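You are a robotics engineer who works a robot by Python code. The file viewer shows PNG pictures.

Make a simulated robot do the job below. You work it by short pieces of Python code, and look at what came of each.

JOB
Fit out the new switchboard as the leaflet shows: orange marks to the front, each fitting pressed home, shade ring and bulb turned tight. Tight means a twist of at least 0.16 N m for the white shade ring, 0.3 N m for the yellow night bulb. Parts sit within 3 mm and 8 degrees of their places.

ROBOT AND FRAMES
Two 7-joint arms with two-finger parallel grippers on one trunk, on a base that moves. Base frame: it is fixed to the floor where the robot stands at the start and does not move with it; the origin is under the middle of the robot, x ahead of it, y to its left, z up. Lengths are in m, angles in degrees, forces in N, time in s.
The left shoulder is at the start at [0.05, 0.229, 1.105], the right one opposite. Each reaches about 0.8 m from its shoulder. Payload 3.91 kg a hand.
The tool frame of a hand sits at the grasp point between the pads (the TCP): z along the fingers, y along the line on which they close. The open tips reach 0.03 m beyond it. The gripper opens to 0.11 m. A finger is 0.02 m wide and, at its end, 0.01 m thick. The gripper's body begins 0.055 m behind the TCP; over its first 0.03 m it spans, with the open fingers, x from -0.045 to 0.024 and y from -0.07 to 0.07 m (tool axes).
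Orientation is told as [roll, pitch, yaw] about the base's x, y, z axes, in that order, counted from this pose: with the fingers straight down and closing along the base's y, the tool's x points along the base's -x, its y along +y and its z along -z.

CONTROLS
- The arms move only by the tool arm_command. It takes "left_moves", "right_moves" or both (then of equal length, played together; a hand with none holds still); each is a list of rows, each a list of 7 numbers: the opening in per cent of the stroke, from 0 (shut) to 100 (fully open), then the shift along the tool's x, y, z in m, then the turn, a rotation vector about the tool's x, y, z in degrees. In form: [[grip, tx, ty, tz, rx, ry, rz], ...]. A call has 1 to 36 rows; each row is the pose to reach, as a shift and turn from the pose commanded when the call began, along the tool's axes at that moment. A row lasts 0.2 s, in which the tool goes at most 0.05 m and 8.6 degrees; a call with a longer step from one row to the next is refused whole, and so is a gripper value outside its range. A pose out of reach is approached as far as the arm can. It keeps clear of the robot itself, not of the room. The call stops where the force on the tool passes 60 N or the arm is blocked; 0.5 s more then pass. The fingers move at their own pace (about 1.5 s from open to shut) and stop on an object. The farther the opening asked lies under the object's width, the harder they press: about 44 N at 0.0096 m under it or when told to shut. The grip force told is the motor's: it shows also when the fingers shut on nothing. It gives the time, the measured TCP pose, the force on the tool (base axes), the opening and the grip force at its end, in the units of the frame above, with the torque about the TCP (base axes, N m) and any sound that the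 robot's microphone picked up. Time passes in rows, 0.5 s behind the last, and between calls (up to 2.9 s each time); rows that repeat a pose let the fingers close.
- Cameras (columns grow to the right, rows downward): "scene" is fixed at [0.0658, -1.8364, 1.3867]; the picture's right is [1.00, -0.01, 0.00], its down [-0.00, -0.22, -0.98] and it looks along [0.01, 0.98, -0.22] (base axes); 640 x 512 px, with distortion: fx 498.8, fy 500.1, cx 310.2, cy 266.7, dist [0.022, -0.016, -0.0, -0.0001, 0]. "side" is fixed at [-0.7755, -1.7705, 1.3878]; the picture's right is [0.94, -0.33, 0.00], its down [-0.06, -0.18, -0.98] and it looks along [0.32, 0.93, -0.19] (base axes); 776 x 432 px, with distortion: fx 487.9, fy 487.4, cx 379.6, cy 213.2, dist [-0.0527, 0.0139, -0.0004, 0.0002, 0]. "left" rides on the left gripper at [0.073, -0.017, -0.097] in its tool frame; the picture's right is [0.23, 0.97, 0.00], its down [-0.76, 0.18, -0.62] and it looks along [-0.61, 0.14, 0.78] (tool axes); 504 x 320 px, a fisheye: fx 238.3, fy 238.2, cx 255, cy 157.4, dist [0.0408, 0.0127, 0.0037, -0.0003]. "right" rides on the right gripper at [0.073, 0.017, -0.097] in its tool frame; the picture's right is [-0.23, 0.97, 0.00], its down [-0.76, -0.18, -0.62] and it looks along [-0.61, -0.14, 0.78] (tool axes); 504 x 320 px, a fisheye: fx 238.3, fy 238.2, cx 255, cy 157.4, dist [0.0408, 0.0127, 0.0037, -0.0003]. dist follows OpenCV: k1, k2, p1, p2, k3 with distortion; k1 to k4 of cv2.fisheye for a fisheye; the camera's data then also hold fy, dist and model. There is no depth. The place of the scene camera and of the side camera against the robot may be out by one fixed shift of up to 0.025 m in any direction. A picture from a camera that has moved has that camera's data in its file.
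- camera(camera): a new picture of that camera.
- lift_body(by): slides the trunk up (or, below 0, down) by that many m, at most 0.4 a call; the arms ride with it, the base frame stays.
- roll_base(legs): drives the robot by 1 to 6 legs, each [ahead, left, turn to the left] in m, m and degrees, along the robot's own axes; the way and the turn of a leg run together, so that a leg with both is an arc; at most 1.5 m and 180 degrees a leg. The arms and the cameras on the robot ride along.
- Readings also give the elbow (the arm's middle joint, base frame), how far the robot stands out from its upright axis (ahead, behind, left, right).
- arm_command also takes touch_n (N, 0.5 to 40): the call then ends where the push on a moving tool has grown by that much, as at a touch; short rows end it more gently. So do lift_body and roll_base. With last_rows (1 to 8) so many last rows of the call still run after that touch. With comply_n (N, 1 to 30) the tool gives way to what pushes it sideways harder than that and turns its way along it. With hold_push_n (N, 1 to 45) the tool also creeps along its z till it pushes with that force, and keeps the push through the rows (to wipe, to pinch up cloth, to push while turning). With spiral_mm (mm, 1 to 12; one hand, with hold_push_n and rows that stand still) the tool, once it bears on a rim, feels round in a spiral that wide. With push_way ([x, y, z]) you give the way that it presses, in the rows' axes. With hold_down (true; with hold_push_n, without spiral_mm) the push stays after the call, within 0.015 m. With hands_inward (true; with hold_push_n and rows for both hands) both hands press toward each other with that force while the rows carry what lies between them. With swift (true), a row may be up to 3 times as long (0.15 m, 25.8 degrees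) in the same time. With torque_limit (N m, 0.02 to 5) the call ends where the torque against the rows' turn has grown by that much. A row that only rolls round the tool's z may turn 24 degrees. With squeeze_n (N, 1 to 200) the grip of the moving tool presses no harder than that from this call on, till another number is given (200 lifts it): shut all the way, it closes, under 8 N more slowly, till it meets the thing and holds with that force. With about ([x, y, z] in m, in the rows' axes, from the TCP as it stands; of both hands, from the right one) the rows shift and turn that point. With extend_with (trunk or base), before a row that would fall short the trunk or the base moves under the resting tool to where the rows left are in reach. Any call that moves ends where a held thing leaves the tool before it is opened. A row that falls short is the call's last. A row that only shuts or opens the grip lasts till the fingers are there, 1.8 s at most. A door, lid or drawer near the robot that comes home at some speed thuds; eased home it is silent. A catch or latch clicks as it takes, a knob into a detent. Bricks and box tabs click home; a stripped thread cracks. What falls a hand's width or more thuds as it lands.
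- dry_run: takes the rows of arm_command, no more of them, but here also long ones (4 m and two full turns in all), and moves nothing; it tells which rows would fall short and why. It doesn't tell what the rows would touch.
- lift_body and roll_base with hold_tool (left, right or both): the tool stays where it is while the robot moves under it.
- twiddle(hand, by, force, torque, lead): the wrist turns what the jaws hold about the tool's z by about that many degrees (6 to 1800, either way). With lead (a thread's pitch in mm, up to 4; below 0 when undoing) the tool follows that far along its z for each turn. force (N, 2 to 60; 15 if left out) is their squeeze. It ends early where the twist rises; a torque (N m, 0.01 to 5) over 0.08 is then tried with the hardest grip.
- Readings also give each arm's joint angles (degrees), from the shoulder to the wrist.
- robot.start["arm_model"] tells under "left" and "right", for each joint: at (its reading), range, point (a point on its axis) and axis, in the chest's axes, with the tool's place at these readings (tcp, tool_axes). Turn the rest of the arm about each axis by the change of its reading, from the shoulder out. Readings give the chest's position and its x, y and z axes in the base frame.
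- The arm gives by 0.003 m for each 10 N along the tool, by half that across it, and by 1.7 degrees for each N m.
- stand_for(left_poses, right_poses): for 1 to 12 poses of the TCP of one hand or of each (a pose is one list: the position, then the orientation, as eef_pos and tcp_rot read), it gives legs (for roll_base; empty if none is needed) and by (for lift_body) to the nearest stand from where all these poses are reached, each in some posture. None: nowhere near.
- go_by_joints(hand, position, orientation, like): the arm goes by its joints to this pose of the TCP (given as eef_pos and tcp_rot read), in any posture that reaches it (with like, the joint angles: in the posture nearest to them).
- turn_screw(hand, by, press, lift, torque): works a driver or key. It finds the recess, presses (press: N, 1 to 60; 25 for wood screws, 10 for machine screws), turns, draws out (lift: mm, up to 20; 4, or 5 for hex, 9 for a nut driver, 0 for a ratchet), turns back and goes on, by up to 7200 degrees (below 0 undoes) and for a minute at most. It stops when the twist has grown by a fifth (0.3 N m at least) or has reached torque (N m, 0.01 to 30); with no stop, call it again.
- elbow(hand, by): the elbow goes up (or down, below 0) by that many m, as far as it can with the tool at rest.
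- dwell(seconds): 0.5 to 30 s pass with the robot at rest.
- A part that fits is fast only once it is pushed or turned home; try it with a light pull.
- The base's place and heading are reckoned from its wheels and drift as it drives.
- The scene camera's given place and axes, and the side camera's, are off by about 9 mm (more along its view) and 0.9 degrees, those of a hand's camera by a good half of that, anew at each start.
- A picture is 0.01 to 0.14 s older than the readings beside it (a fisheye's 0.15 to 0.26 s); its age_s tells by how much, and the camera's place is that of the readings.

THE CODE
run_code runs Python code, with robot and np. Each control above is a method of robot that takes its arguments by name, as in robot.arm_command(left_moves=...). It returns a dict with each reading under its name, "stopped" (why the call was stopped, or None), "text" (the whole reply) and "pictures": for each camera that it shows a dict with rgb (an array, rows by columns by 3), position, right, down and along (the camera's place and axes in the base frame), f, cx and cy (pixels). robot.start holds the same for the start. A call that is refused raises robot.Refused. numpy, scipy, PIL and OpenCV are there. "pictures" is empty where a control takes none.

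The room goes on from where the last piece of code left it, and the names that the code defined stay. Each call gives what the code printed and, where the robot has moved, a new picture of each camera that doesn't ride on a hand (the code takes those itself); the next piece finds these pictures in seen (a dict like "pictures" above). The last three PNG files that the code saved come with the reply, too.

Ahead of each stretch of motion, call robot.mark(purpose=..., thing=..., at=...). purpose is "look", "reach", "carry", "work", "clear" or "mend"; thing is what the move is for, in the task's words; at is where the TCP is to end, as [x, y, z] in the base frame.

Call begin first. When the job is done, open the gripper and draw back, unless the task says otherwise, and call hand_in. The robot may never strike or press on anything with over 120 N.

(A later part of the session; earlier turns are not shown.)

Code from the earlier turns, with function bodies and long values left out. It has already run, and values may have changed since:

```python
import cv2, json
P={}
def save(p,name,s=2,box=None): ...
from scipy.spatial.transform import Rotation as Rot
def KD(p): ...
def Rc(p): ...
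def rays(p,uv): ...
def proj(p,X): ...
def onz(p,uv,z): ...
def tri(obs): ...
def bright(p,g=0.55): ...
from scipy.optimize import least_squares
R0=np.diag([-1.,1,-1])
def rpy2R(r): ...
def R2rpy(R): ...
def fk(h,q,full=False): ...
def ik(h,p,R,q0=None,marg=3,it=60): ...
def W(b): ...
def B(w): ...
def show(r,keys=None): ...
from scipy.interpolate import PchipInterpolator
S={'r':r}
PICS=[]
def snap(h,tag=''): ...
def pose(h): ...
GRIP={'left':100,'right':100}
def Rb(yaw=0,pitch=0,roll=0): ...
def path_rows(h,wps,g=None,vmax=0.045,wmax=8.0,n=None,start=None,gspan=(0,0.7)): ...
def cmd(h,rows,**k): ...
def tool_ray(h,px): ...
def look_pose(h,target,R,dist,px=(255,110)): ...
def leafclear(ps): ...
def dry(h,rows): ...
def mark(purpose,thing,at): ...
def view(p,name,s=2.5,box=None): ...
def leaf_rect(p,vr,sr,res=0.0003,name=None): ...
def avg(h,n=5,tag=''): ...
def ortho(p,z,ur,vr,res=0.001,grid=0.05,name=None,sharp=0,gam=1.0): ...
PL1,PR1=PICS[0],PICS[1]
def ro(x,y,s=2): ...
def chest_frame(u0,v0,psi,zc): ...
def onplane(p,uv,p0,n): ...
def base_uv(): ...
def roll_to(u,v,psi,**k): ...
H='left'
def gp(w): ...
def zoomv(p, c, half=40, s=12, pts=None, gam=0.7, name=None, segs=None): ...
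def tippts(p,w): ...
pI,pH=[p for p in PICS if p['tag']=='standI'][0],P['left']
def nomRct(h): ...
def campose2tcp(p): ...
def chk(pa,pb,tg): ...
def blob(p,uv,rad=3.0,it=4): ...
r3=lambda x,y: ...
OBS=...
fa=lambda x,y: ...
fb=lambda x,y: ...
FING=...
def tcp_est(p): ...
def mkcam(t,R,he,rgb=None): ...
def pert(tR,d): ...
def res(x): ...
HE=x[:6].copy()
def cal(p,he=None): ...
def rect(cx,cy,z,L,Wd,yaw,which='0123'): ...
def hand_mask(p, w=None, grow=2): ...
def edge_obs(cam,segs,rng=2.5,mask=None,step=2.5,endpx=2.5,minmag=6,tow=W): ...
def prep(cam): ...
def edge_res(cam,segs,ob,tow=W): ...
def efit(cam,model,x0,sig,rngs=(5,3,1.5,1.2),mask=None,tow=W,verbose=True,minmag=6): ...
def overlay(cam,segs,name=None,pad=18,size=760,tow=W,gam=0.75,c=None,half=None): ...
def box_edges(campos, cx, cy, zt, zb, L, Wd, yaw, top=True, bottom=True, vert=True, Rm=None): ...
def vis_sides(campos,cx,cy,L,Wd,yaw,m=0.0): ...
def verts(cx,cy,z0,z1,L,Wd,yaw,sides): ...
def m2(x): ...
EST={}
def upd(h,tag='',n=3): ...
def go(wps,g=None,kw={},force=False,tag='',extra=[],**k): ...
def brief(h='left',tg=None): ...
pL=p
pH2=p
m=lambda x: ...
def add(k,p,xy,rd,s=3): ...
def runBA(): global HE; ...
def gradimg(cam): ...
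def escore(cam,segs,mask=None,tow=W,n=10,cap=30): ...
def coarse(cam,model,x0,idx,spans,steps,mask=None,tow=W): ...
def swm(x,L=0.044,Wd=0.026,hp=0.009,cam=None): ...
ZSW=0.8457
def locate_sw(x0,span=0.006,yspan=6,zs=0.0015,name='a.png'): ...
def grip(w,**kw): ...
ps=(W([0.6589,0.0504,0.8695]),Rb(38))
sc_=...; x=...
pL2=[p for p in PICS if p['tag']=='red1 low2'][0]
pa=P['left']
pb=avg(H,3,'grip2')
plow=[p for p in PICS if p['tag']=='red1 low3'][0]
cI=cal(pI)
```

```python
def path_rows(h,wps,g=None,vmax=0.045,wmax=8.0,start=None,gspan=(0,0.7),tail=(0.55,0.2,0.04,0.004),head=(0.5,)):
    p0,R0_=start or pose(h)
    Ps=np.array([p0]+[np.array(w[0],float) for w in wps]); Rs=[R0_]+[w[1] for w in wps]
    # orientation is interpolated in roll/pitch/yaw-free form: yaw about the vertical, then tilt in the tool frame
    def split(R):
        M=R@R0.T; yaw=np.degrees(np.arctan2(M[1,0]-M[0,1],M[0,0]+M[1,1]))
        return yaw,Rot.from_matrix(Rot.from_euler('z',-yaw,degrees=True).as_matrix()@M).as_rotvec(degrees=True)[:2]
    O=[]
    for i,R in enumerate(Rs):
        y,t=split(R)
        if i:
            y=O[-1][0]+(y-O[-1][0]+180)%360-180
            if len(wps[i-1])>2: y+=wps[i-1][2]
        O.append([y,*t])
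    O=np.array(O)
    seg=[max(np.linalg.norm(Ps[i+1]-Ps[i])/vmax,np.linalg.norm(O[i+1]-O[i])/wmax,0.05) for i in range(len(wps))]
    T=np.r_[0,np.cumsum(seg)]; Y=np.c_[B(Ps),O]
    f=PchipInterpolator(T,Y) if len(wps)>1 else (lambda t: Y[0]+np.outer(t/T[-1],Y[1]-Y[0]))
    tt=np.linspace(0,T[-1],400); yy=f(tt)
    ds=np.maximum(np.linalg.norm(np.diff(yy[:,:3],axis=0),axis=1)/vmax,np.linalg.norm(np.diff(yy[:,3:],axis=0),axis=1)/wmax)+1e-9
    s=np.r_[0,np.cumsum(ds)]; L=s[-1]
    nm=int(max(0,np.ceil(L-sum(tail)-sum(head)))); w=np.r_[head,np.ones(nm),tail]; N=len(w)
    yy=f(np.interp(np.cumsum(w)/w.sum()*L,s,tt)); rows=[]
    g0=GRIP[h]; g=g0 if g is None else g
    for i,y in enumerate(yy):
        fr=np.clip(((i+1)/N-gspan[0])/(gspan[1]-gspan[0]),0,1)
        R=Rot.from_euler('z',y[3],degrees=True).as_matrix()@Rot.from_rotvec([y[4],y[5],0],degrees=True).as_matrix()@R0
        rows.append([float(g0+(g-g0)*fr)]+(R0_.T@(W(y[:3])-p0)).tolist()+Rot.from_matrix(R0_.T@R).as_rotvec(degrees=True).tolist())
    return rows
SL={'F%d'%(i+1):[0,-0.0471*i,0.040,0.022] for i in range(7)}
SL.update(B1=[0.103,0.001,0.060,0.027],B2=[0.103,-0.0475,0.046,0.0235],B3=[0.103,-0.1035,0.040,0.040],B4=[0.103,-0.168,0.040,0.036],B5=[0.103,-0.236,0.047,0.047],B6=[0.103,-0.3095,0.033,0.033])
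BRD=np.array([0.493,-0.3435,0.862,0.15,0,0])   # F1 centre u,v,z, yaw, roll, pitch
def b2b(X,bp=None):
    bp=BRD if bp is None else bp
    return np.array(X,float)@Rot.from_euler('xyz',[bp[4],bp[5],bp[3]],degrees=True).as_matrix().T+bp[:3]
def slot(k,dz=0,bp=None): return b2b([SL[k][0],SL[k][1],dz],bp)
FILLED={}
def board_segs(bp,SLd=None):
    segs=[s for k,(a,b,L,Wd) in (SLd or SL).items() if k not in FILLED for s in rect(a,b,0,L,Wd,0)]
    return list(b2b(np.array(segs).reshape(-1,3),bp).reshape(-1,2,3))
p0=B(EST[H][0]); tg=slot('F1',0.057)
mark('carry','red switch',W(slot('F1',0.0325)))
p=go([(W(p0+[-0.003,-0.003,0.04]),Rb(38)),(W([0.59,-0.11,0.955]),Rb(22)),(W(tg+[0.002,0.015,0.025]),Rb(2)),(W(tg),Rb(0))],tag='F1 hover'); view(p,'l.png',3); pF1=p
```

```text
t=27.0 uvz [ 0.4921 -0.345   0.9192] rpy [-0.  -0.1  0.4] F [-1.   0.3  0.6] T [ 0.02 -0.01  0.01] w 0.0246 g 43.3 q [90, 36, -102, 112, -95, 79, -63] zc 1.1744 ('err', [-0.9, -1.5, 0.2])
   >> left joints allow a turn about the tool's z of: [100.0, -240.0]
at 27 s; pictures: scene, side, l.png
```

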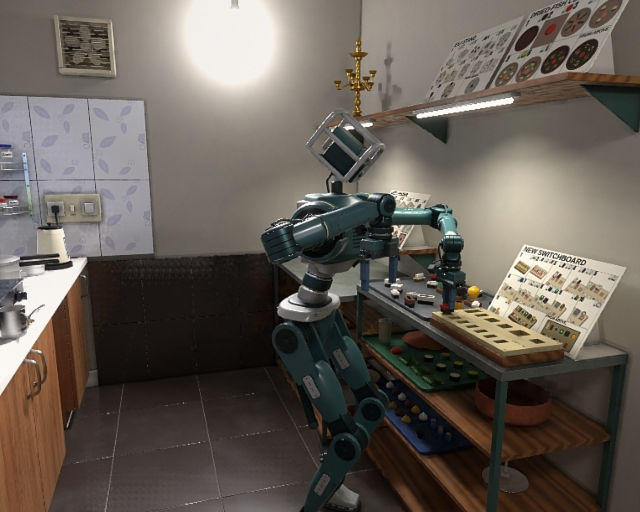

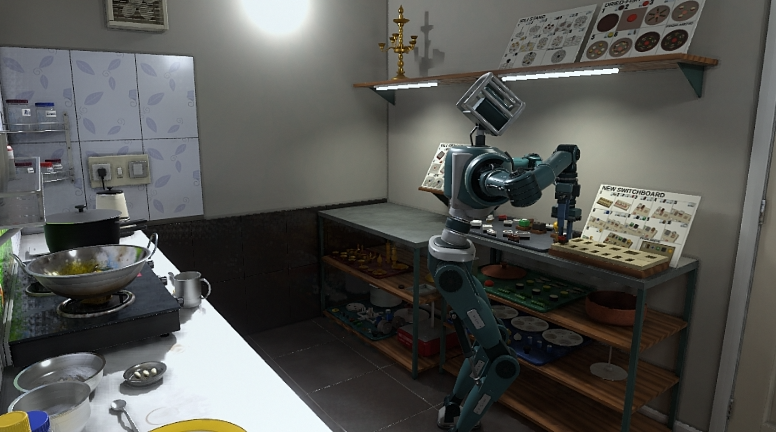

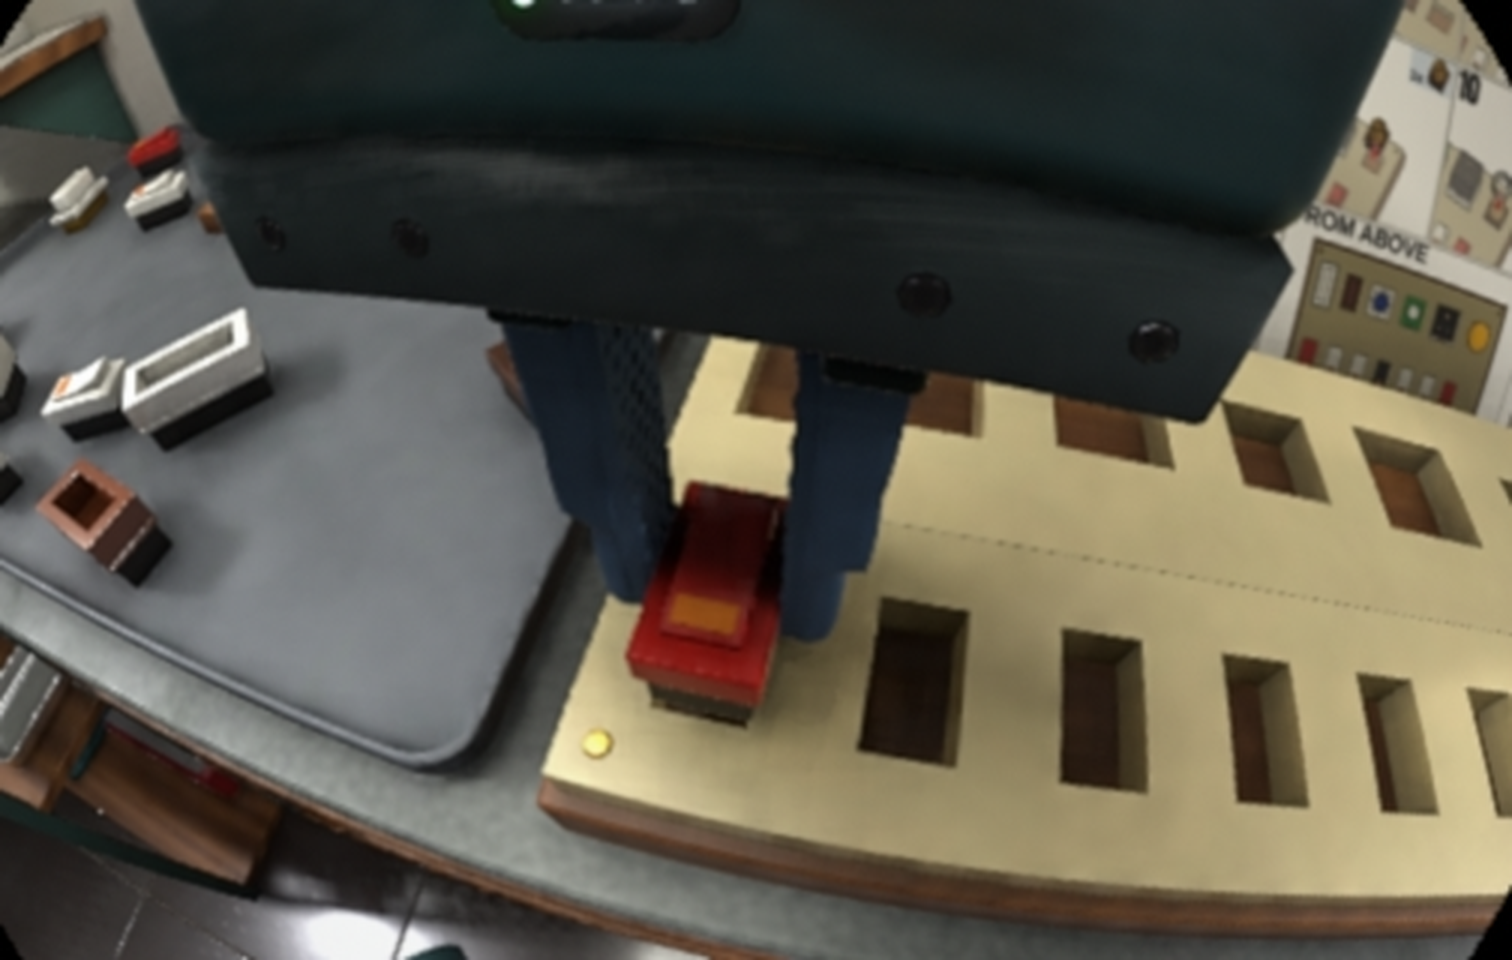

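```python
def held_mask(L,Wd,zt,zb,xo=0,grow=2):
    c0=mkcam(np.zeros(3),np.eye(3),HE); m=np.zeros((320,504),np.uint8)
    pts=[[xo+a*L/2,b*Wd/2,z] for a in(-1,1) for b in(-1,1) for z in(zt,zb)]
    cv2.fillConvexPoly(m,cv2.convexHull(proj(c0,pts).round().astype(np.int32)),1)
    return cv2.dilate(m,np.ones((2*grow+1,2*grow+1),np.uint8))>0
def fit_board(cam,mk,x0=None,sig=(0.004,0.004,0.003,0.7,0.3,0.3),rngs=(6,3,1.5,1.2),name=None):
    x=efit(cam,board_segs,BRD if x0 is None else x0,sig,rngs=rngs,mask=mk)
    if name: overlay(cam,board_segs(x),name,size=1400,c=(252,130),half=(250,130))
    return x
mkF=S['mask']|held_mask(0.044,0.026,0.02,0.047,0.002)
xb=fit_board(S['cam'],mkF,name='a.png')
mkI=hand_mask(pI,grow=4); xI=fit_board(cI,mkI,rngs=(2,1.5,1.2))
BV=[[pI,mkI,xI],[pF1,mkF,xb]]
```

```text
fit [ 0.4912 -0.3433  0.8636  0.2907  0.3413 -0.2674] n 341 rms 0.3 per edge 
fit [ 0.493  -0.3433  0.8624  0.2135  0.0467 -0.4028] n 211 rms 0.16 per edge
at 27 s; pictures: a.png
```

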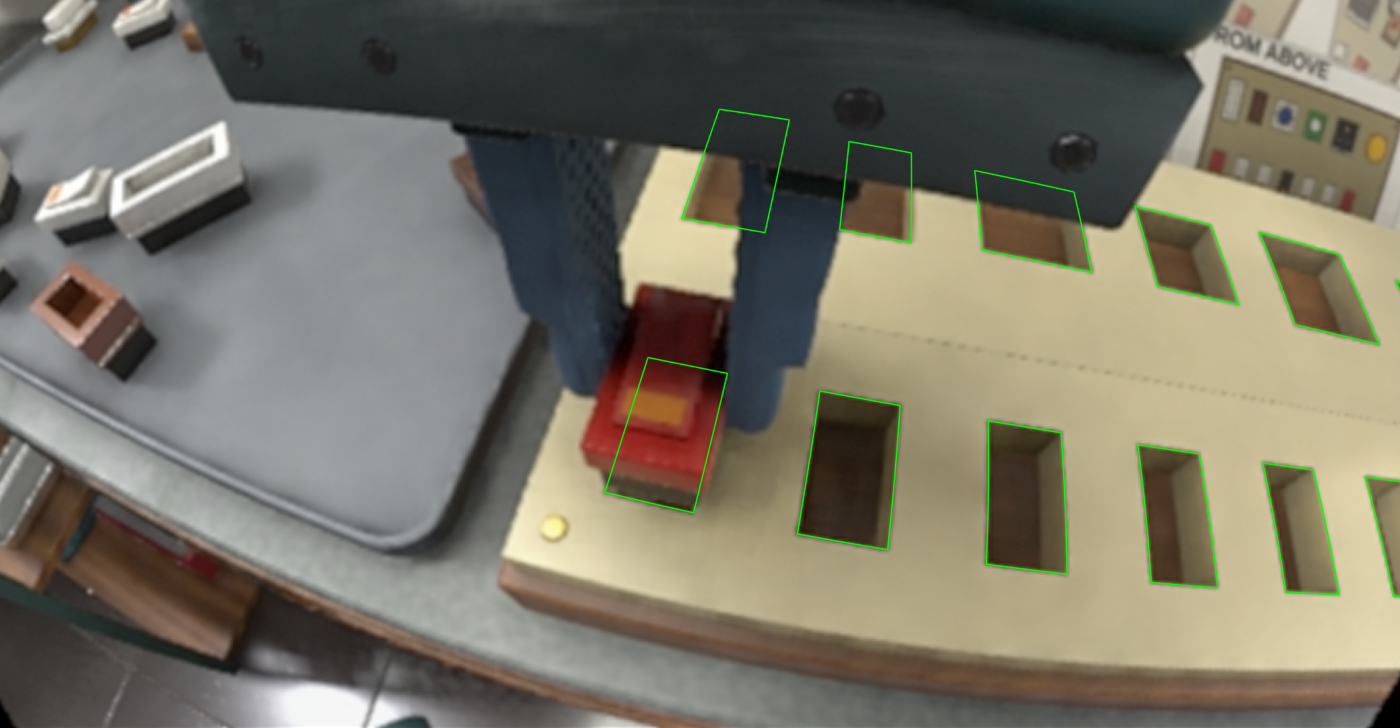

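```python
BK=['B1','B2','B3','B4','B5','B6']
def geo2SL(g):
    d={'F%d'%(i+1):[0,-g[0]*i,g[1],g[2]] for i in range(7)}
    for j,k in enumerate(BK): d[k]=[g[3],g[4+3*j],g[5+3*j],g[6+3*j]]
    return d
GEO=np.array([0.0471,0.040,0.022,0.103]+[v for k in BK for v in SL[k][1:]])
def all_segs(bp,SLd):
    segs=[s for k,(a,b,L,Wd) in SLd.items() for s in rect(a,b,0,L,Wd,0)]
    return b2b(np.array(segs).reshape(-1,3),bp).reshape(-1,2,3)
BOBS=[]
def add_board_view(p,mk,xb,stand=0,stale=False):
    cam=prep(cal(p)); ob=edge_obs(cam,list(all_segs(xb,SL)),1.2,mk)
    keys=list(SL); ob=ob[[keys[int(i)//4] not in FILLED for i in ob[:,0]]]
    BOBS.append((p,ob,stand,stale))
add_board_view(pI,mkI,xI,stale=True); add_board_view(pF1,mkF,xb)
STALE=[pI,pH,pL,pH2]
def jointBA(verbose=True):
    global HE,GEO,SL
    views=[b[0] for b in BOBS]; names=[k for k in OBS if len(OBS[k])>1]
    for k in names:
        for p,_ in OBS[k]:
            if not any(p is q for q in views): views.append(p)
    X0=np.array([tri(OBS[k])[0] for k in names]); nv=len(views); T0=[tcp_est(p) for p in views]
    per=[[(i,uv) for i,k in enumerate(names) for q,uv in OBS[k] if q is p] for p in views]
    ns=max(b[2] for b in BOBS)+1; ng=len(GEO); o1=8; o2=o1+ng; o3=o2+1+3*ns; o4=o3+6*nv; G0=GEO.copy()
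    def bp(x,s): return np.array([0.493+x[o2+1+3*s]*1e-3,-0.3435+x[o2+2+3*s]*1e-3,0.862+x[o2]*1e-3,x[o2+3+3*s],0,0])
    def res(x):
        he=x[:6]; ft=x[6:8]; dv=x[o3:o4].reshape(-1,6); X=X0+x[o4:].reshape(-1,3)*1e-3; SLd=geo2SL(G0+x[o1:o2]*1e-3)
        e=[he[:3]/4,he[3:]/0.4,ft/np.array([0.7,0.4]),x[o1:o2]/2]; sg=[all_segs(bp(x,s),SLd) for s in range(ns)]
        for i,(p,d,t,L) in enumerate(zip(views,dv,T0,per)):
            st=any(p is q for q in STALE)
            e+= [d[:3]/([6,6,0.7] if p is PL1 else 1.5 if st else 0.7),d[3:]/([0.12,0.12,0.6] if p is PL1 else 0.2 if st else 0.12)]
            c=mkcam(*pert(t,d),he)
            if L: e.append(((proj(c,X[[j for j,_ in L]])-np.array([uv for _,uv in L]))/0.25).ravel())
            if i<len(BOBS): e.append(edge_res(c,sg[BOBS[i][2]],BOBS[i][1])/0.5)
        c0=mkcam(np.zeros(3),np.eye(3),he)
        for Xf,uv in FING:
            Xf=np.array(Xf)+np.array([np.sign(Xf[0])*ft[0],np.sign(Xf[1])*ft[1],0])*1e-3; e.append((proj(c0,Xf)[0]-uv)/0.6)
        return np.concatenate(e)
    sol=least_squares(res,np.r_[HE,np.zeros(o4-6+3*len(names))],loss='soft_l1',f_scale=1.5,max_nfev=12); x=sol.x; sdv=np.sqrt(np.diag(np.linalg.inv(sol.jac.T@sol.jac)))
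    HE=x[:6].copy(); GEO=G0+x[o1:o2]*1e-3; SL=geo2SL(GEO)
    print('he',x[:6].round(2),sdv[:6].round(2),'ft',x[6:8].round(2)); print('board',[bp(x,s)[:4] for s in range(ns)],'sd z',sdv[o2].round(2)); print('geo',(GEO*1e3).round(2))
    if verbose:
        for p,d in zip(views,x[o3:o4].reshape(-1,6)): print(p['tag'],d.round(2))
        for i,k in enumerate(names): print(k,B(X0[i]+x[o4+3*i:o4+3+3*i]*1e-3),end='; ')
    return [bp(x,s) for s in range(ns)]
BRD=jointBA()[0]
S['cam']=cal(pF1); xb=fit_board(S['cam'],mkF,rngs=(2,1.2))
# held part, in a frame that is the tool frame turned upright (x ahead, y left, z up)
def handcam(p): 
    c=mkcam(np.zeros(3),R0,HE,p['rgb']); return c
ident=lambda X:np.array(X,float)
hc=handcam(pF1)
def hm(x):
    cx,cy,z,yaw,L,hp,hb,ins,Wd=x
    return rect(cx,cy,z,L,Wd,yaw)+rect(cx,cy,z-hp,L,Wd,yaw,'2')+verts(cx,cy,z,z-hp,L,Wd,yaw,'2')+rect(cx,cy,z-hp-hb,L-2*ins,Wd-2*ins,yaw,'2')
x=efit(hc,hm,[-0.002,0,-0.0235,0,0.044,0.009,0.014,0.0025,0.026],[0.003,0.001,0.002,1,0.0002,0.001,0.001,0.0005,0.0002],rngs=(2,1.5,1.2),mask=hand_mask(pF1,grow=0),tow=ident)
overlay(hc,hm(x),'a.png',tow=ident,gam=0.6);
```

```text
he [-0.99 -4.65  0.05 -0.24 -0.28 -0.12] [0.69 0.52 1.01 0.17 0.18 0.16] ft [-0.56  0.15]
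board [array([ 0.4926, -0.3432,  0.8627,  0.5288])] sd z 1.45
geo [  47.06   40.5    22.38  102.97    0.51   60.07   27.58  -48.1    45.85   24.05 -104.04   39.68   40.34 -168.12   39.83   35.73 -236.05   47.83   47.95
 -309.5    33.     33.  ]
standI [-0.38 -0.2   0.97 -0.02 -0.03  0.02]
F1 hover [ 0.74  0.34 -0.07 -0.2  -0.11  0.01]
red1 hover [-1.11  2.81  1.07  0.09  0.33  0.01]
stand1 [ 1.07 -0.1   0.06  0.14  0.01  0.24]
red1 hover2 [-1.65  1.72 -0.27  0.02 -0.02  0.29]
red1 low [-0.75  2.48  0.83 -0.09 -0.06  0.17]
pinT [ 0.7444 -0.0359  0.864 ]; pinL [ 0.7239 -0.0261  0.8637]; pinR [ 0.7231 -0.0457  0.8649]; redO [ 0.621  -0.0233  0.8454]; swaO [0.533  0.0029 0.8524]; swbO [0.4809 0.0333 0.8509]; sS1 [0.5143 0.1219 0.8561]; sS2 [0.5353 0.1145 0.856 ]; sS3 [0.5219 0.1009 0.8561]; sL1 [0.5609 0.2058 0.8563]; sL2 [0.5552 0.235  0.8562]; sL3 [0.5345 0.2214 0.8555]; swcO [ 0.7001 -0.2158  0.8345]; blkO [ 0.7855 -0.2212  0.8512]; screw [ 0.6476 -0.323   0.851 ]; rg1 [ 0.81   -0.0206  0.838 ]; rg2 [ 0.8067 -0.0354  0.8391]; rg3 [ 0.8146 -0.0467  0.84  ]; fit [ 0.4917 -0.3431  0.8628  0.5258  0.2458  0.058 ] n 347 rms 0.11 per edge 
fit [-0.0009  0.0003 -0.0254  0.0381  0.0435  0.0114  0.0146  0.0019  0.0268] n 71 rms 0.31 per edge [12, 5, 17, 8, 15, 2, 2, 10]
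at 27 s; pictures: a.png
```

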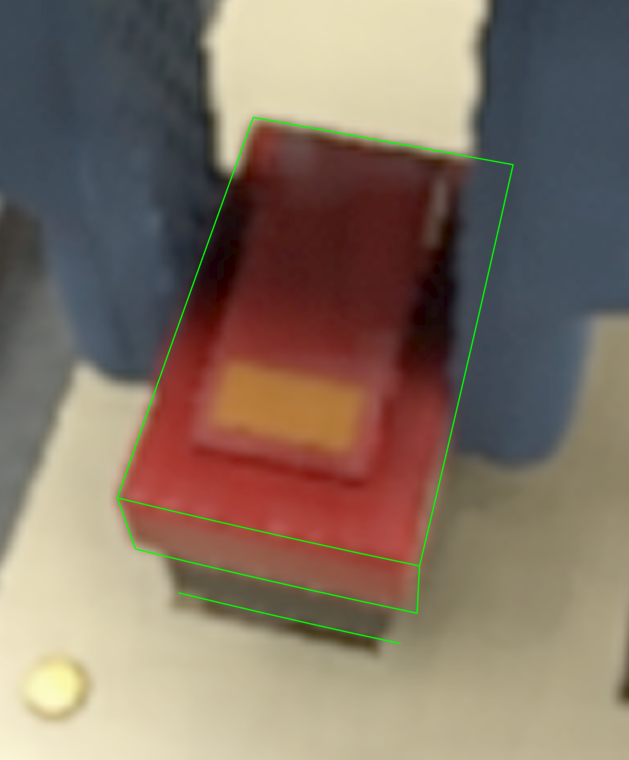

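```python
import inspect,re
def jointBA(verbose=True):
    global HE,GEO,SL
    views=[b[0] for b in BOBS]; names=[k for k in OBS if len(OBS[k])>1]
    for k in names:
        for p,_ in OBS[k]:
            if not any(p is q for q in views): views.append(p)
    X0=np.array([tri([(cal(p),uv) for p,uv in OBS[k]])[0] for k in names]); nv=len(views); T0=[tcp_est(p) for p in views]
    per=[[(i,uv) for i,k in enumerate(names) for q,uv in OBS[k] if q is p] for p in views]
    ns=max(b[2] for b in BOBS)+1; ng=len(GEO); o1=8; o2=o1+ng; o3=o2+1+3*ns; o4=o3+6*nv; G0=GEO.copy()
    def bp(x,s): return np.array([0.493+x[o2+1+3*s]*1e-3,-0.3435+x[o2+2+3*s]*1e-3,0.862+x[o2]*1e-3,x[o2+3+3*s],0,0])
    def res(x):
        he=x[:6]; ft=x[6:8]; dv=x[o3:o4].reshape(-1,6); X=X0+x[o4:].reshape(-1,3)*1e-3; SLd=geo2SL(G0+x[o1:o2]*1e-3)
        e=[he[:3]/4,he[3:]/0.4,ft/np.array([0.7,0.4]),x[o1:o2]/2]; sg=[all_segs(bp(x,s),SLd) for s in range(ns)]
        for i,(p,d,t,L) in enumerate(zip(views,dv,T0,per)):
            st=any(p is q for q in STALE)
            e+= [d[:3]/([6,6,0.7] if p is PL1 else 1.5 if st else 0.7),d[3:]/([0.12,0.12,0.6] if p is PL1 else 0.2 if st else 0.12)]
            c=mkcam(*pert(t,d),he)
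            if L: e.append(((proj(c,X[[j for j,_ in L]])-np.array([uv for _,uv in L]))/0.25).ravel())
            if i<len(BOBS): e.append(edge_res(c,sg[BOBS[i][2]],BOBS[i][1])/0.5)
        c0=mkcam(np.zeros(3),np.eye(3),he)
        for Xf,uv in FING:
            Xf=np.array(Xf)+np.array([np.sign(Xf[0])*ft[0],np.sign(Xf[1])*ft[1],0])*1e-3; e.append((proj(c0,Xf)[0]-uv)/0.6)
        return np.concatenate(e)
    x=np.r_[HE,np.zeros(o4-6+3*len(names))]
    for it in range(5):
        e=res(x); J=np.stack([(res(x+1e-3*np.eye(len(x))[i])-e)/1e-3 for i in range(len(x))],1)
        w=np.ones(len(e)) if it==0 else 1/np.sqrt(1+(e/2)**2)
        A=J.T@(J*w[:,None]); dx=-np.linalg.solve(A,J.T@(w*e)); x=x+dx
    sdv=np.sqrt(np.diag(np.linalg.inv(A)))
    HE=x[:6].copy(); GEO=G0+x[o1:o2]*1e-3; SL=geo2SL(GEO)
    print('last step',abs(dx).max().round(3),'he',x[:6].round(2),sdv[:6].round(2),'ft',x[6:8].round(2)); print('board',[bp(x,s)[:4] for s in range(ns)],'sd z',sdv[o2].round(2)); print('geo',(GEO*1e3).round(2))
    if verbose:
        for p,d in zip(views,x[o3:o4].reshape(-1,6)): print(p['tag'],d.round(2))
        for i,k in enumerate(names): print(k,B(X0[i]+x[o4+3*i:o4+3+3*i]*1e-3),end='; ')
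        print()
    return [bp(x,s) for s in range(ns)]
BRD=jointBA()[0]
S['cam']=cal(pF1); xb=fit_board(S['cam'],mkF,rngs=(2,1.2))
for pp in [pF1,pb]:
    hc=handcam(pp)
    x=efit(hc,hm,[-0.002,0,-0.0237,0,0.044,0.009,0.014,0.0025,0.026],[0.003,0.001,0.0001,1,0.002,0.002,0.002,0.001,0.002],rngs=(2,1.5,1.2),mask=hand_mask(pp,grow=1),tow=ident)
overlay(hc,hm(x),'a.png',tow=ident,gam=0.6)
zoomv(pF1,r3(710,660),(35,30),14,name='b.png',gam=0.5);
```

```text
last step 0.0 he [ 0.02 -3.82 -0.62 -0.17  0.15 -0.29] [0.62 0.41 0.91 0.15 0.14 0.12] ft [-0.34  0.35]
board [array([ 0.4912, -0.3431,  0.8636,  0.2364])] sd z 1.39
geo [  47.11   40.51   22.4   103.01    0.37   60.1    27.55  -48.22   45.83   24.12 -104.24   39.66   40.4  -168.42   39.78   35.81 -236.56   47.92   48.19
 -309.5    33.     33.  ]
standI [-0.95  0.12  0.65  0.05 -0.02  0.08]
F1 hover [-0.02  0.27  0.01 -0.09  0.02  0.06]
red1 hover [ 0.01  0.38 -0.01  0.11  0.24 -0.12]
stand1 [ 0.26 -0.72  0.11 -0.01 -0.03  0.06]
red1 hover2 [ 0.53 -2.16 -0.56 -0.02 -0.09 -0.01]
red1 low [ 0.48  0.07 -0.65 -0.01 -0.02  0.01]
pinT [ 0.7395 -0.0409  0.8699]; pinL [ 0.7198 -0.0312  0.8695]; pinR [ 0.7194 -0.0503  0.87  ]; redO [ 0.6204 -0.0273  0.8492]; swaO [0.5327 0.0015 0.8499]; swbO [0.4816 0.0317 0.8495]; sS1 [0.516  0.1191 0.8554]; sS2 [0.5369 0.1115 0.8554]; sS3 [0.5234 0.098  0.8556]; sL1 [0.5633 0.2029 0.8554]; sL2 [0.5579 0.2322 0.8552]; sL3 [0.5376 0.2165 0.8557]; swcO [ 0.6914 -0.2185  0.8478]; blkO [ 0.7875 -0.2286  0.8492]; screw [ 0.6405 -0.3225  0.8623]; rg1 [ 0.8037 -0.0269  0.8446]; rg2 [ 0.8006 -0.0412  0.8454]; rg3 [ 0.8083 -0.0523  0.8463]; 
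fit [ 0.4911 -0.3433  0.8636  0.1747  0.088  -0.055 ] n 347 rms 0.11 per edge 
fit [-0.002   0.0001 -0.0237 -0.2055  0.0431  0.0114  0.0147  0.002   0.0267] n 70 rms 0.34 per edge [12, 5, 17, 6, 16, 2, 2, 10]
fit [-0.0022  0.0003 -0.0237 -0.4012  0.0438  0.0099  0.0145  0.0022  0.0261] n 72 rms 0.21 per edge [11, 5, 17, 7, 16, 2, 2, 12]
at 27 s; pictures: a.png, b.png
```

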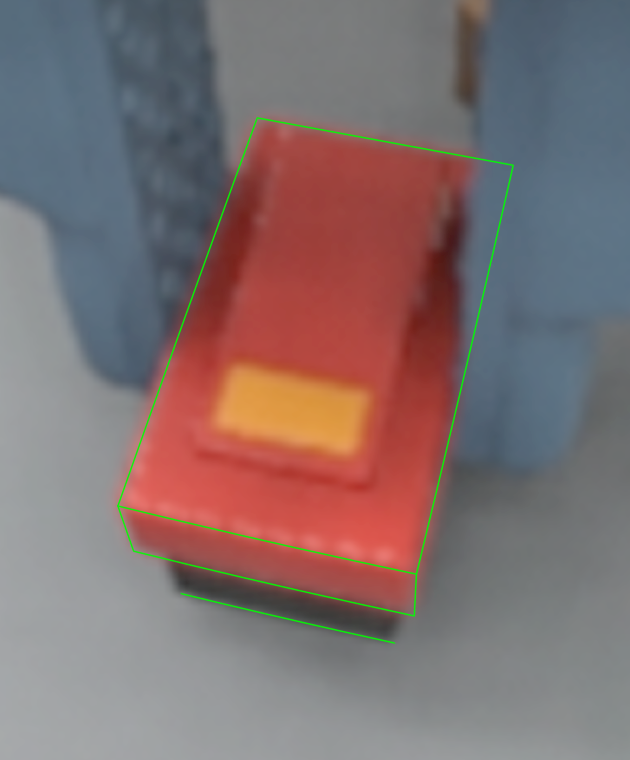

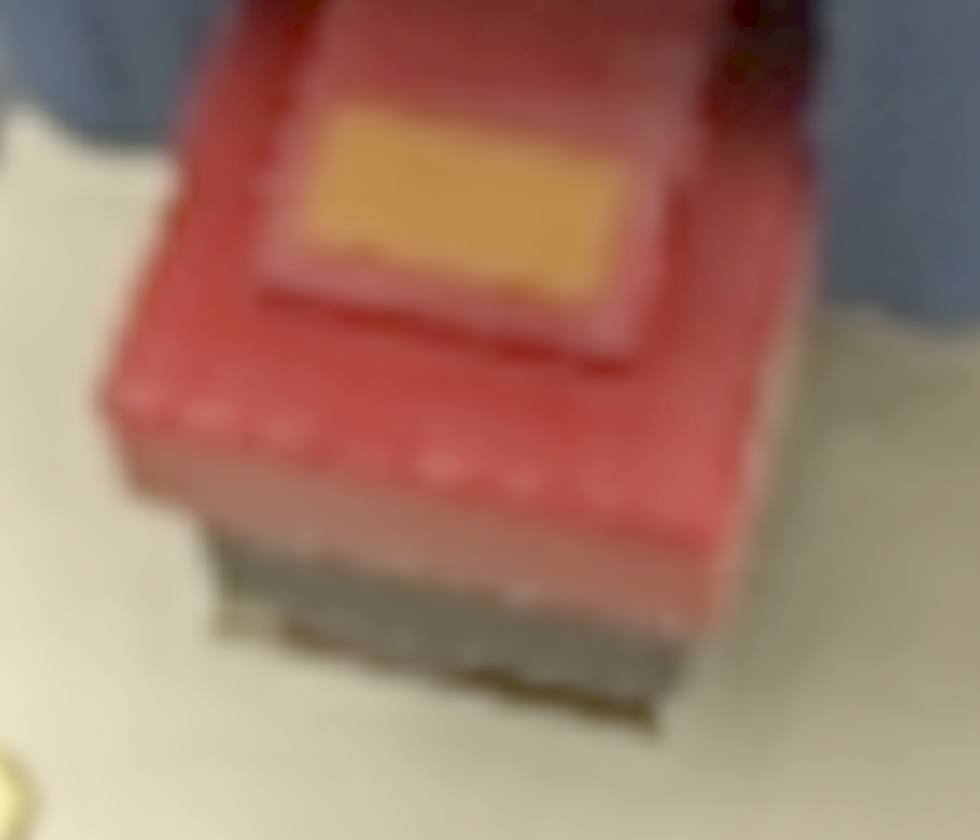

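```python
def relrows(dlist,g=None,dyaw=0):
    # dlist: shifts in bench axes from the present pose
    R=EST[H][1]; g=GRIP[H] if g is None else g; n=len(dlist)
    rv=R.T@np.array([0,0,1.])*dyaw
    return [[float(g)]+(R.T@W(d)).tolist()+rv.tolist() for d in dlist]
def rel(dlist,g=None,dyaw=0,tag='',**kw):
    cmd(H,relrows(dlist,g,dyaw),**kw); p=upd(H,tag); brief(); return p
def hand2b(X):   # point in upright hand frame -> bench
    t,R=EST[H]; return B(t+R@R0.T@np.array(X,float))
HELD=np.array([-0.0022,0.0002,-0.048])
d=slot('F1',0,xb)-hand2b(HELD); print(d)
mark('carry','red switch',W(slot('F1',0.0337)))
p=rel([[d[0],d[1],z] for z in (-0.002,-0.005,-0.008,-0.012,-0.016,-0.020,-0.024)],touch_n=6,tag='F1 touch'); view(p,'l.png',2)
```

```text
[ 0.0012  0.0016 -0.0076]
t=29.2 uvz [ 0.4949 -0.3426  0.8983] rpy [-0.  -0.2  0.4] F [0.4 0.4 2.4] T [ 0.02 -0.01 -0.01] w 0.0246 g 43.7 q [88, 36, -103, 111, -97, 77, -63] zc 1.1744 
   >> left joints allow a turn about the tool's z of: [100.0, -240.0]
   >> stopped in row 7 (left hand): the force on the tool changed by as much as was asked; the commanded pose now lies on the row's line, as far along as the tool got
at 29 s; pictures: scene, side, l.png
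```

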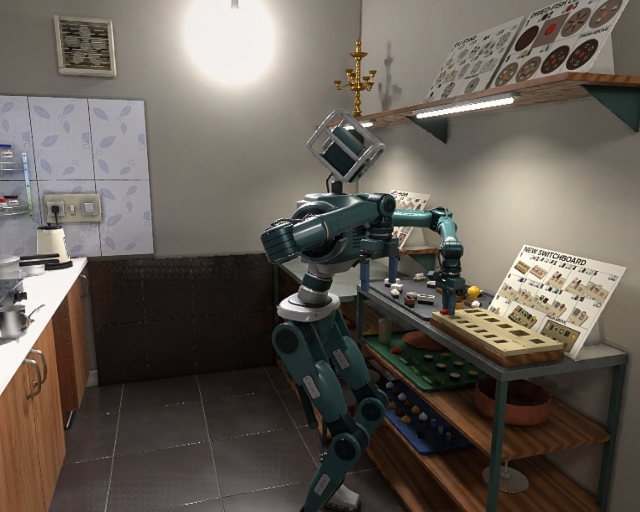

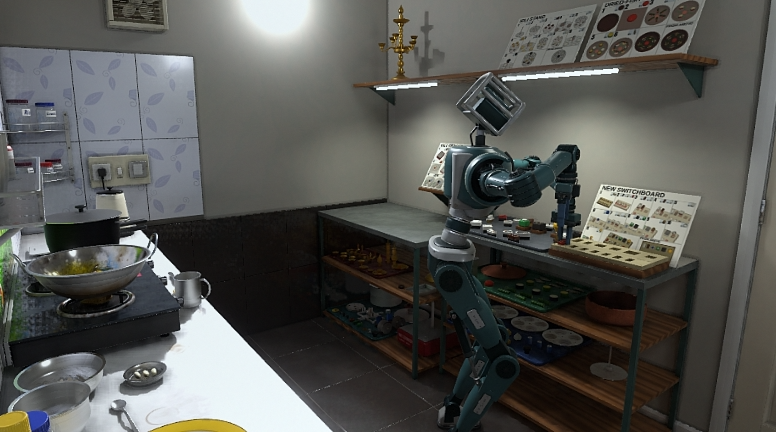

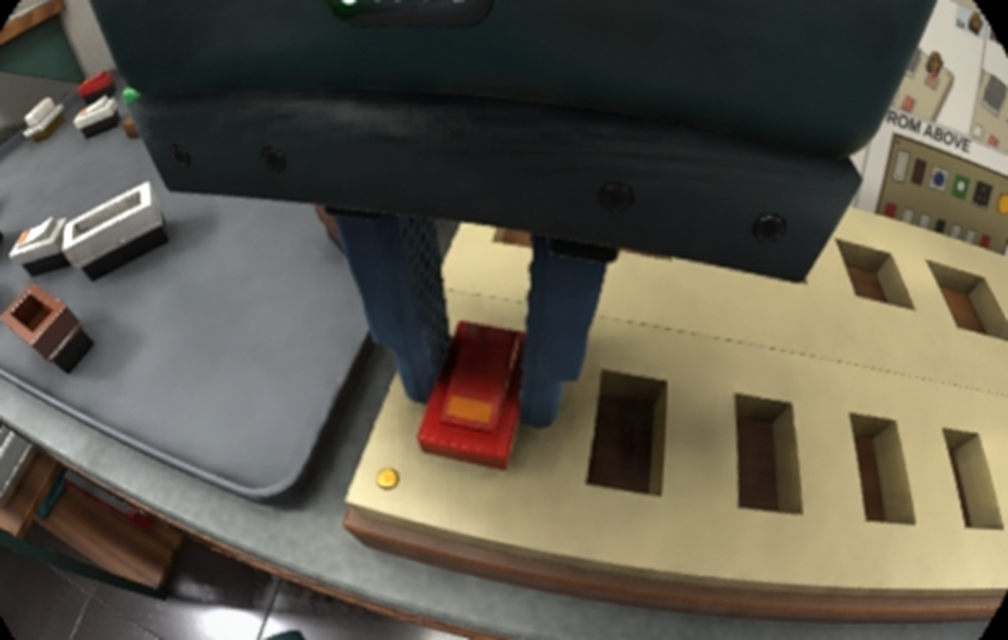

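```python
def board_rel(name=None,hm_=None):
    mk=S['mask'] if hm_ is None else S['mask']|hm_
    xb=fit_board(S['cam'],mk,rngs=(5,2.5,1.2),name=name)
    t=B(EST[H][0]); Rm=Rot.from_euler('xyz',[xb[4],xb[5],xb[3]],degrees=True).as_matrix()
    print('TCP in board frame (mm)',((t-xb[:3])@Rm*1000).round(2)); return xb
HM=held_mask(0.044,0.026,0.02,0.047,0.002)
xb=board_rel(hm_=HM)
mark('work','red switch',W(slot('F1',0.0337)))
p=rel([[0,0,0]]*5,hold_push_n=25,tag='F1 press'); view(p,'l.png',2)
xb=board_rel(hm_=HM)
```

```text
fit [ 0.4923 -0.3425  0.8647  0.1984  0.1189 -0.149 ] n 305 rms 0.14 per edge 
TCP in board frame (mm) [ 2.65 -0.1  33.61]
t=30.3 uvz [ 0.4947 -0.3425  0.8987] rpy [-0.  -0.1  0.3] F [ 0.1  5.4 25.7] T [ 0.23  0.1  -0.04] w 0.0246 g 44.0 q [87, 36, -103, 111, -98, 77, -64] zc 1.173 
   >> left joints allow a turn about the tool's z of: [110.0, -240.0]
fit [ 0.4921 -0.3422  0.8656  0.118   0.0915 -0.0458] n 304 rms 0.12 per edge 
TCP in board frame (mm) [ 2.64 -0.21 33.06]
at 30 s; pictures: scene, side, l.png
```

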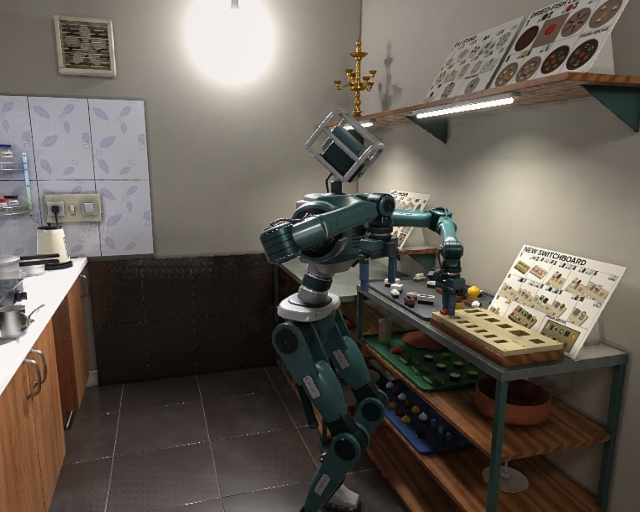

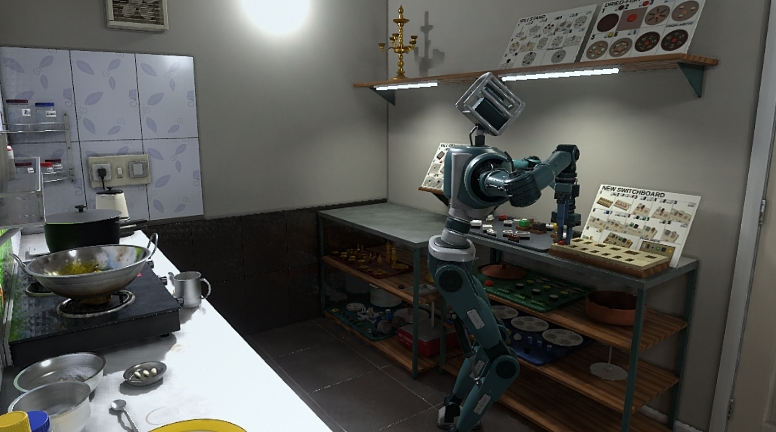

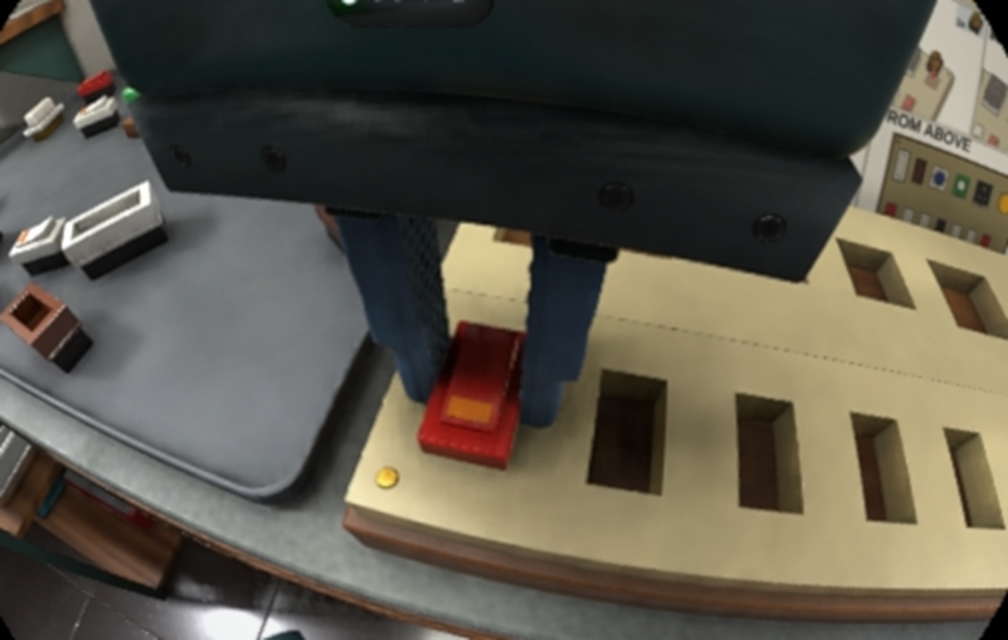

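```python
p=rel([[0,0,0.001],[0,0,0.002]],tag='F1 pull')
xb=board_rel(hm_=HM)
```

```text
t=30.8 uvz [ 0.4947 -0.3425  0.8986] rpy [-0.  -0.1  0.3] F [ 1.1  4.5 19.3] T [ 0.16  0.09 -0.04] w 0.0246 g 44.5 q [87, 36, -103, 111, -98, 77, -64] zc 1.1728 
   >> left joints allow a turn about the tool's z of: [110.0, -240.0]
fit [ 0.492  -0.3422  0.8656  0.1175  0.0924 -0.0357] n 304 rms 0.12 per edge 
TCP in board frame (mm) [ 2.64 -0.21 33.05]
at 31 s; pictures: scene, side
```

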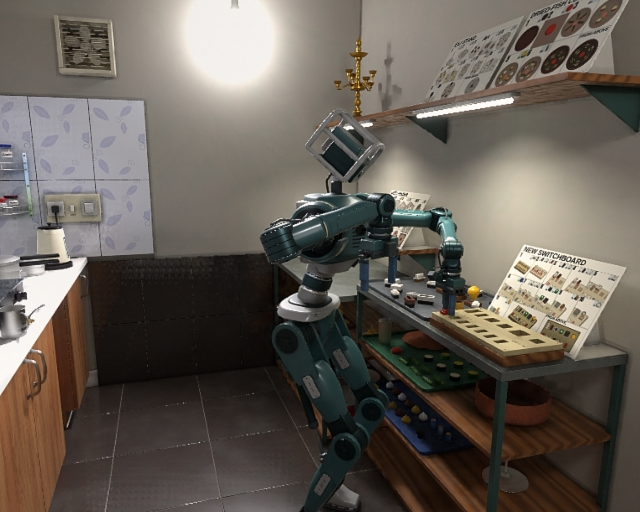

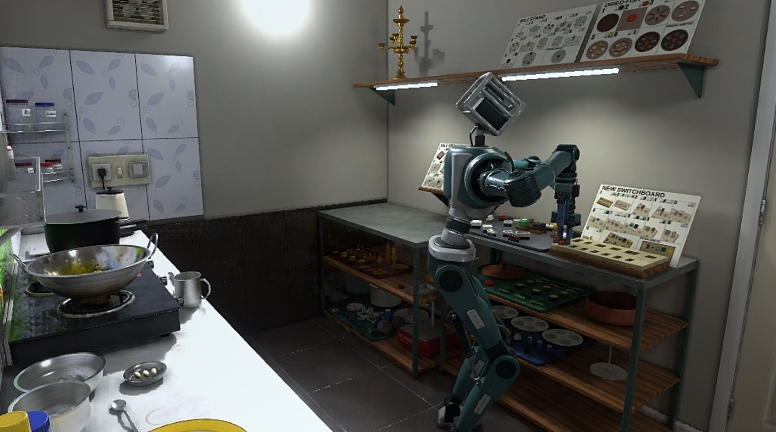

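```python
p=rel([[0,0,0.004],[0,0,0.0068],[0,0,0.0074]],tag='F1 pull')
xb=board_rel(hm_=HM)
```

```text
t=31.6 uvz [ 0.4947 -0.3425  0.8987] rpy [-0.  -0.   0.3] F [ 0.8 -0.   3.5] T [0.03 0.06 0.01] w 0.0246 g 44.1 q [87, 36, -103, 111, -98, 77, -64] zc 1.1729 
   >> left joints allow a turn about the tool's z of: [100.0, -240.0]
fit [ 0.4921 -0.3422  0.8655  0.1097  0.0704 -0.0212] n 305 rms 0.11 per edge 
TCP in board frame (mm) [ 2.64 -0.21 33.12]
at 32 s; pictures: scene, side
```

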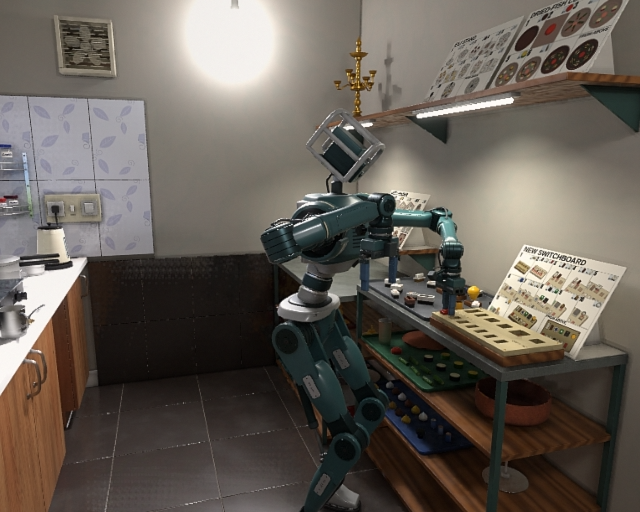

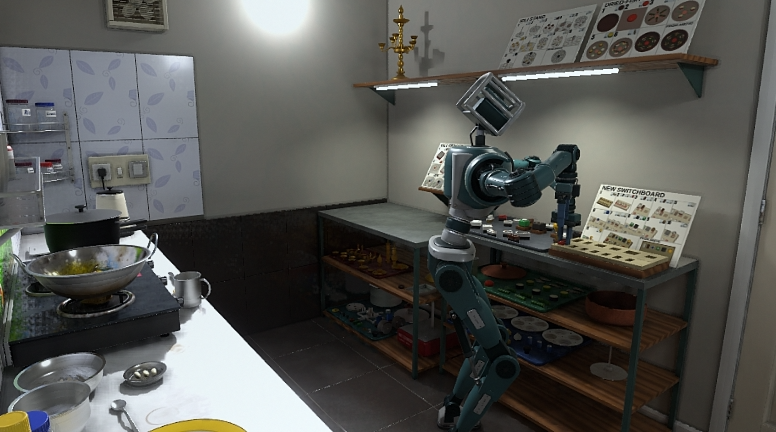

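```python
p=rel([[0,0,0.0025],[0,0,0.0035],[0,0,0.0036]],tag='F1 pull')
xb=board_rel(hm_=HM)
```

```text
t=32.3 uvz [ 0.495  -0.3427  0.898 ] rpy [0.  0.  0.4] F [ 0.2 -1.1 -0.3] T [-0.01 -0.01  0.01] w 0.0246 g 43.8 q [88, 36, -103, 111, -97, 77, -63] zc 1.173 
   >> left joints allow a turn about the tool's z of: [100.0, -240.0]
fit [ 0.4924 -0.3425  0.8642  0.1715  0.1526  0.0497] n 305 rms 0.15 per edge 
TCP in board frame (mm) [ 2.57 -0.06 33.85]
at 32 s; pictures: scene, side
```

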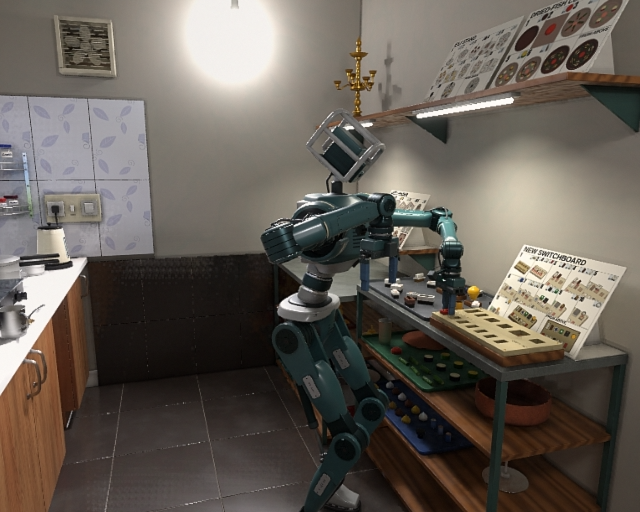

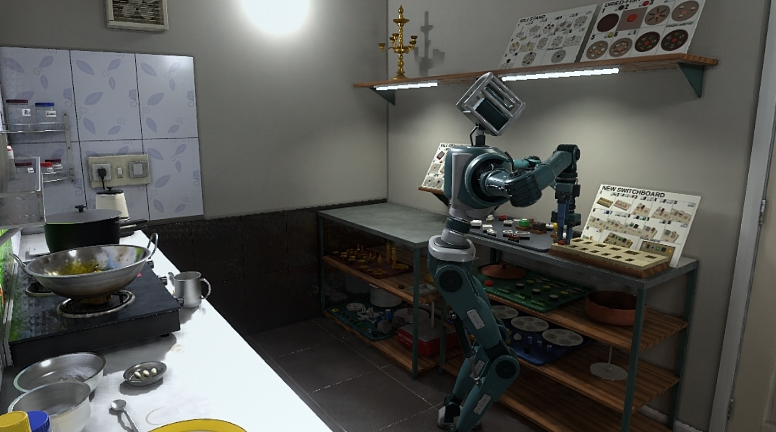

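```python
p=rel([[0,0,0.0015],[0,0,0.003],[0,0,0.0032]],touch_n=4,tag='F1 pull')
xb=board_rel(hm_=HM)
zoomv(p,r3(720,620),(45,40),12,name='b.png',gam=0.6);
```

```text
t=33.1 uvz [ 0.4938 -0.3433  0.9032] rpy [-0.  -0.1  0.4] F [-0.7 -0.4  0.4] T [ 0.02 -0.04  0.03] w 0.0246 g 43.9 q [88, 36, -103, 112, -97, 78, -63] zc 1.173 
   >> left joints allow a turn about the tool's z of: [100.0, -240.0]
fit [ 0.4911 -0.343   0.8654  0.1671  0.1523 -0.0487] n 305 rms 0.12 per edge 
TCP in board frame (mm) [ 2.73 -0.16 37.86]
at 33 s; pictures: scene, side, b.png
```

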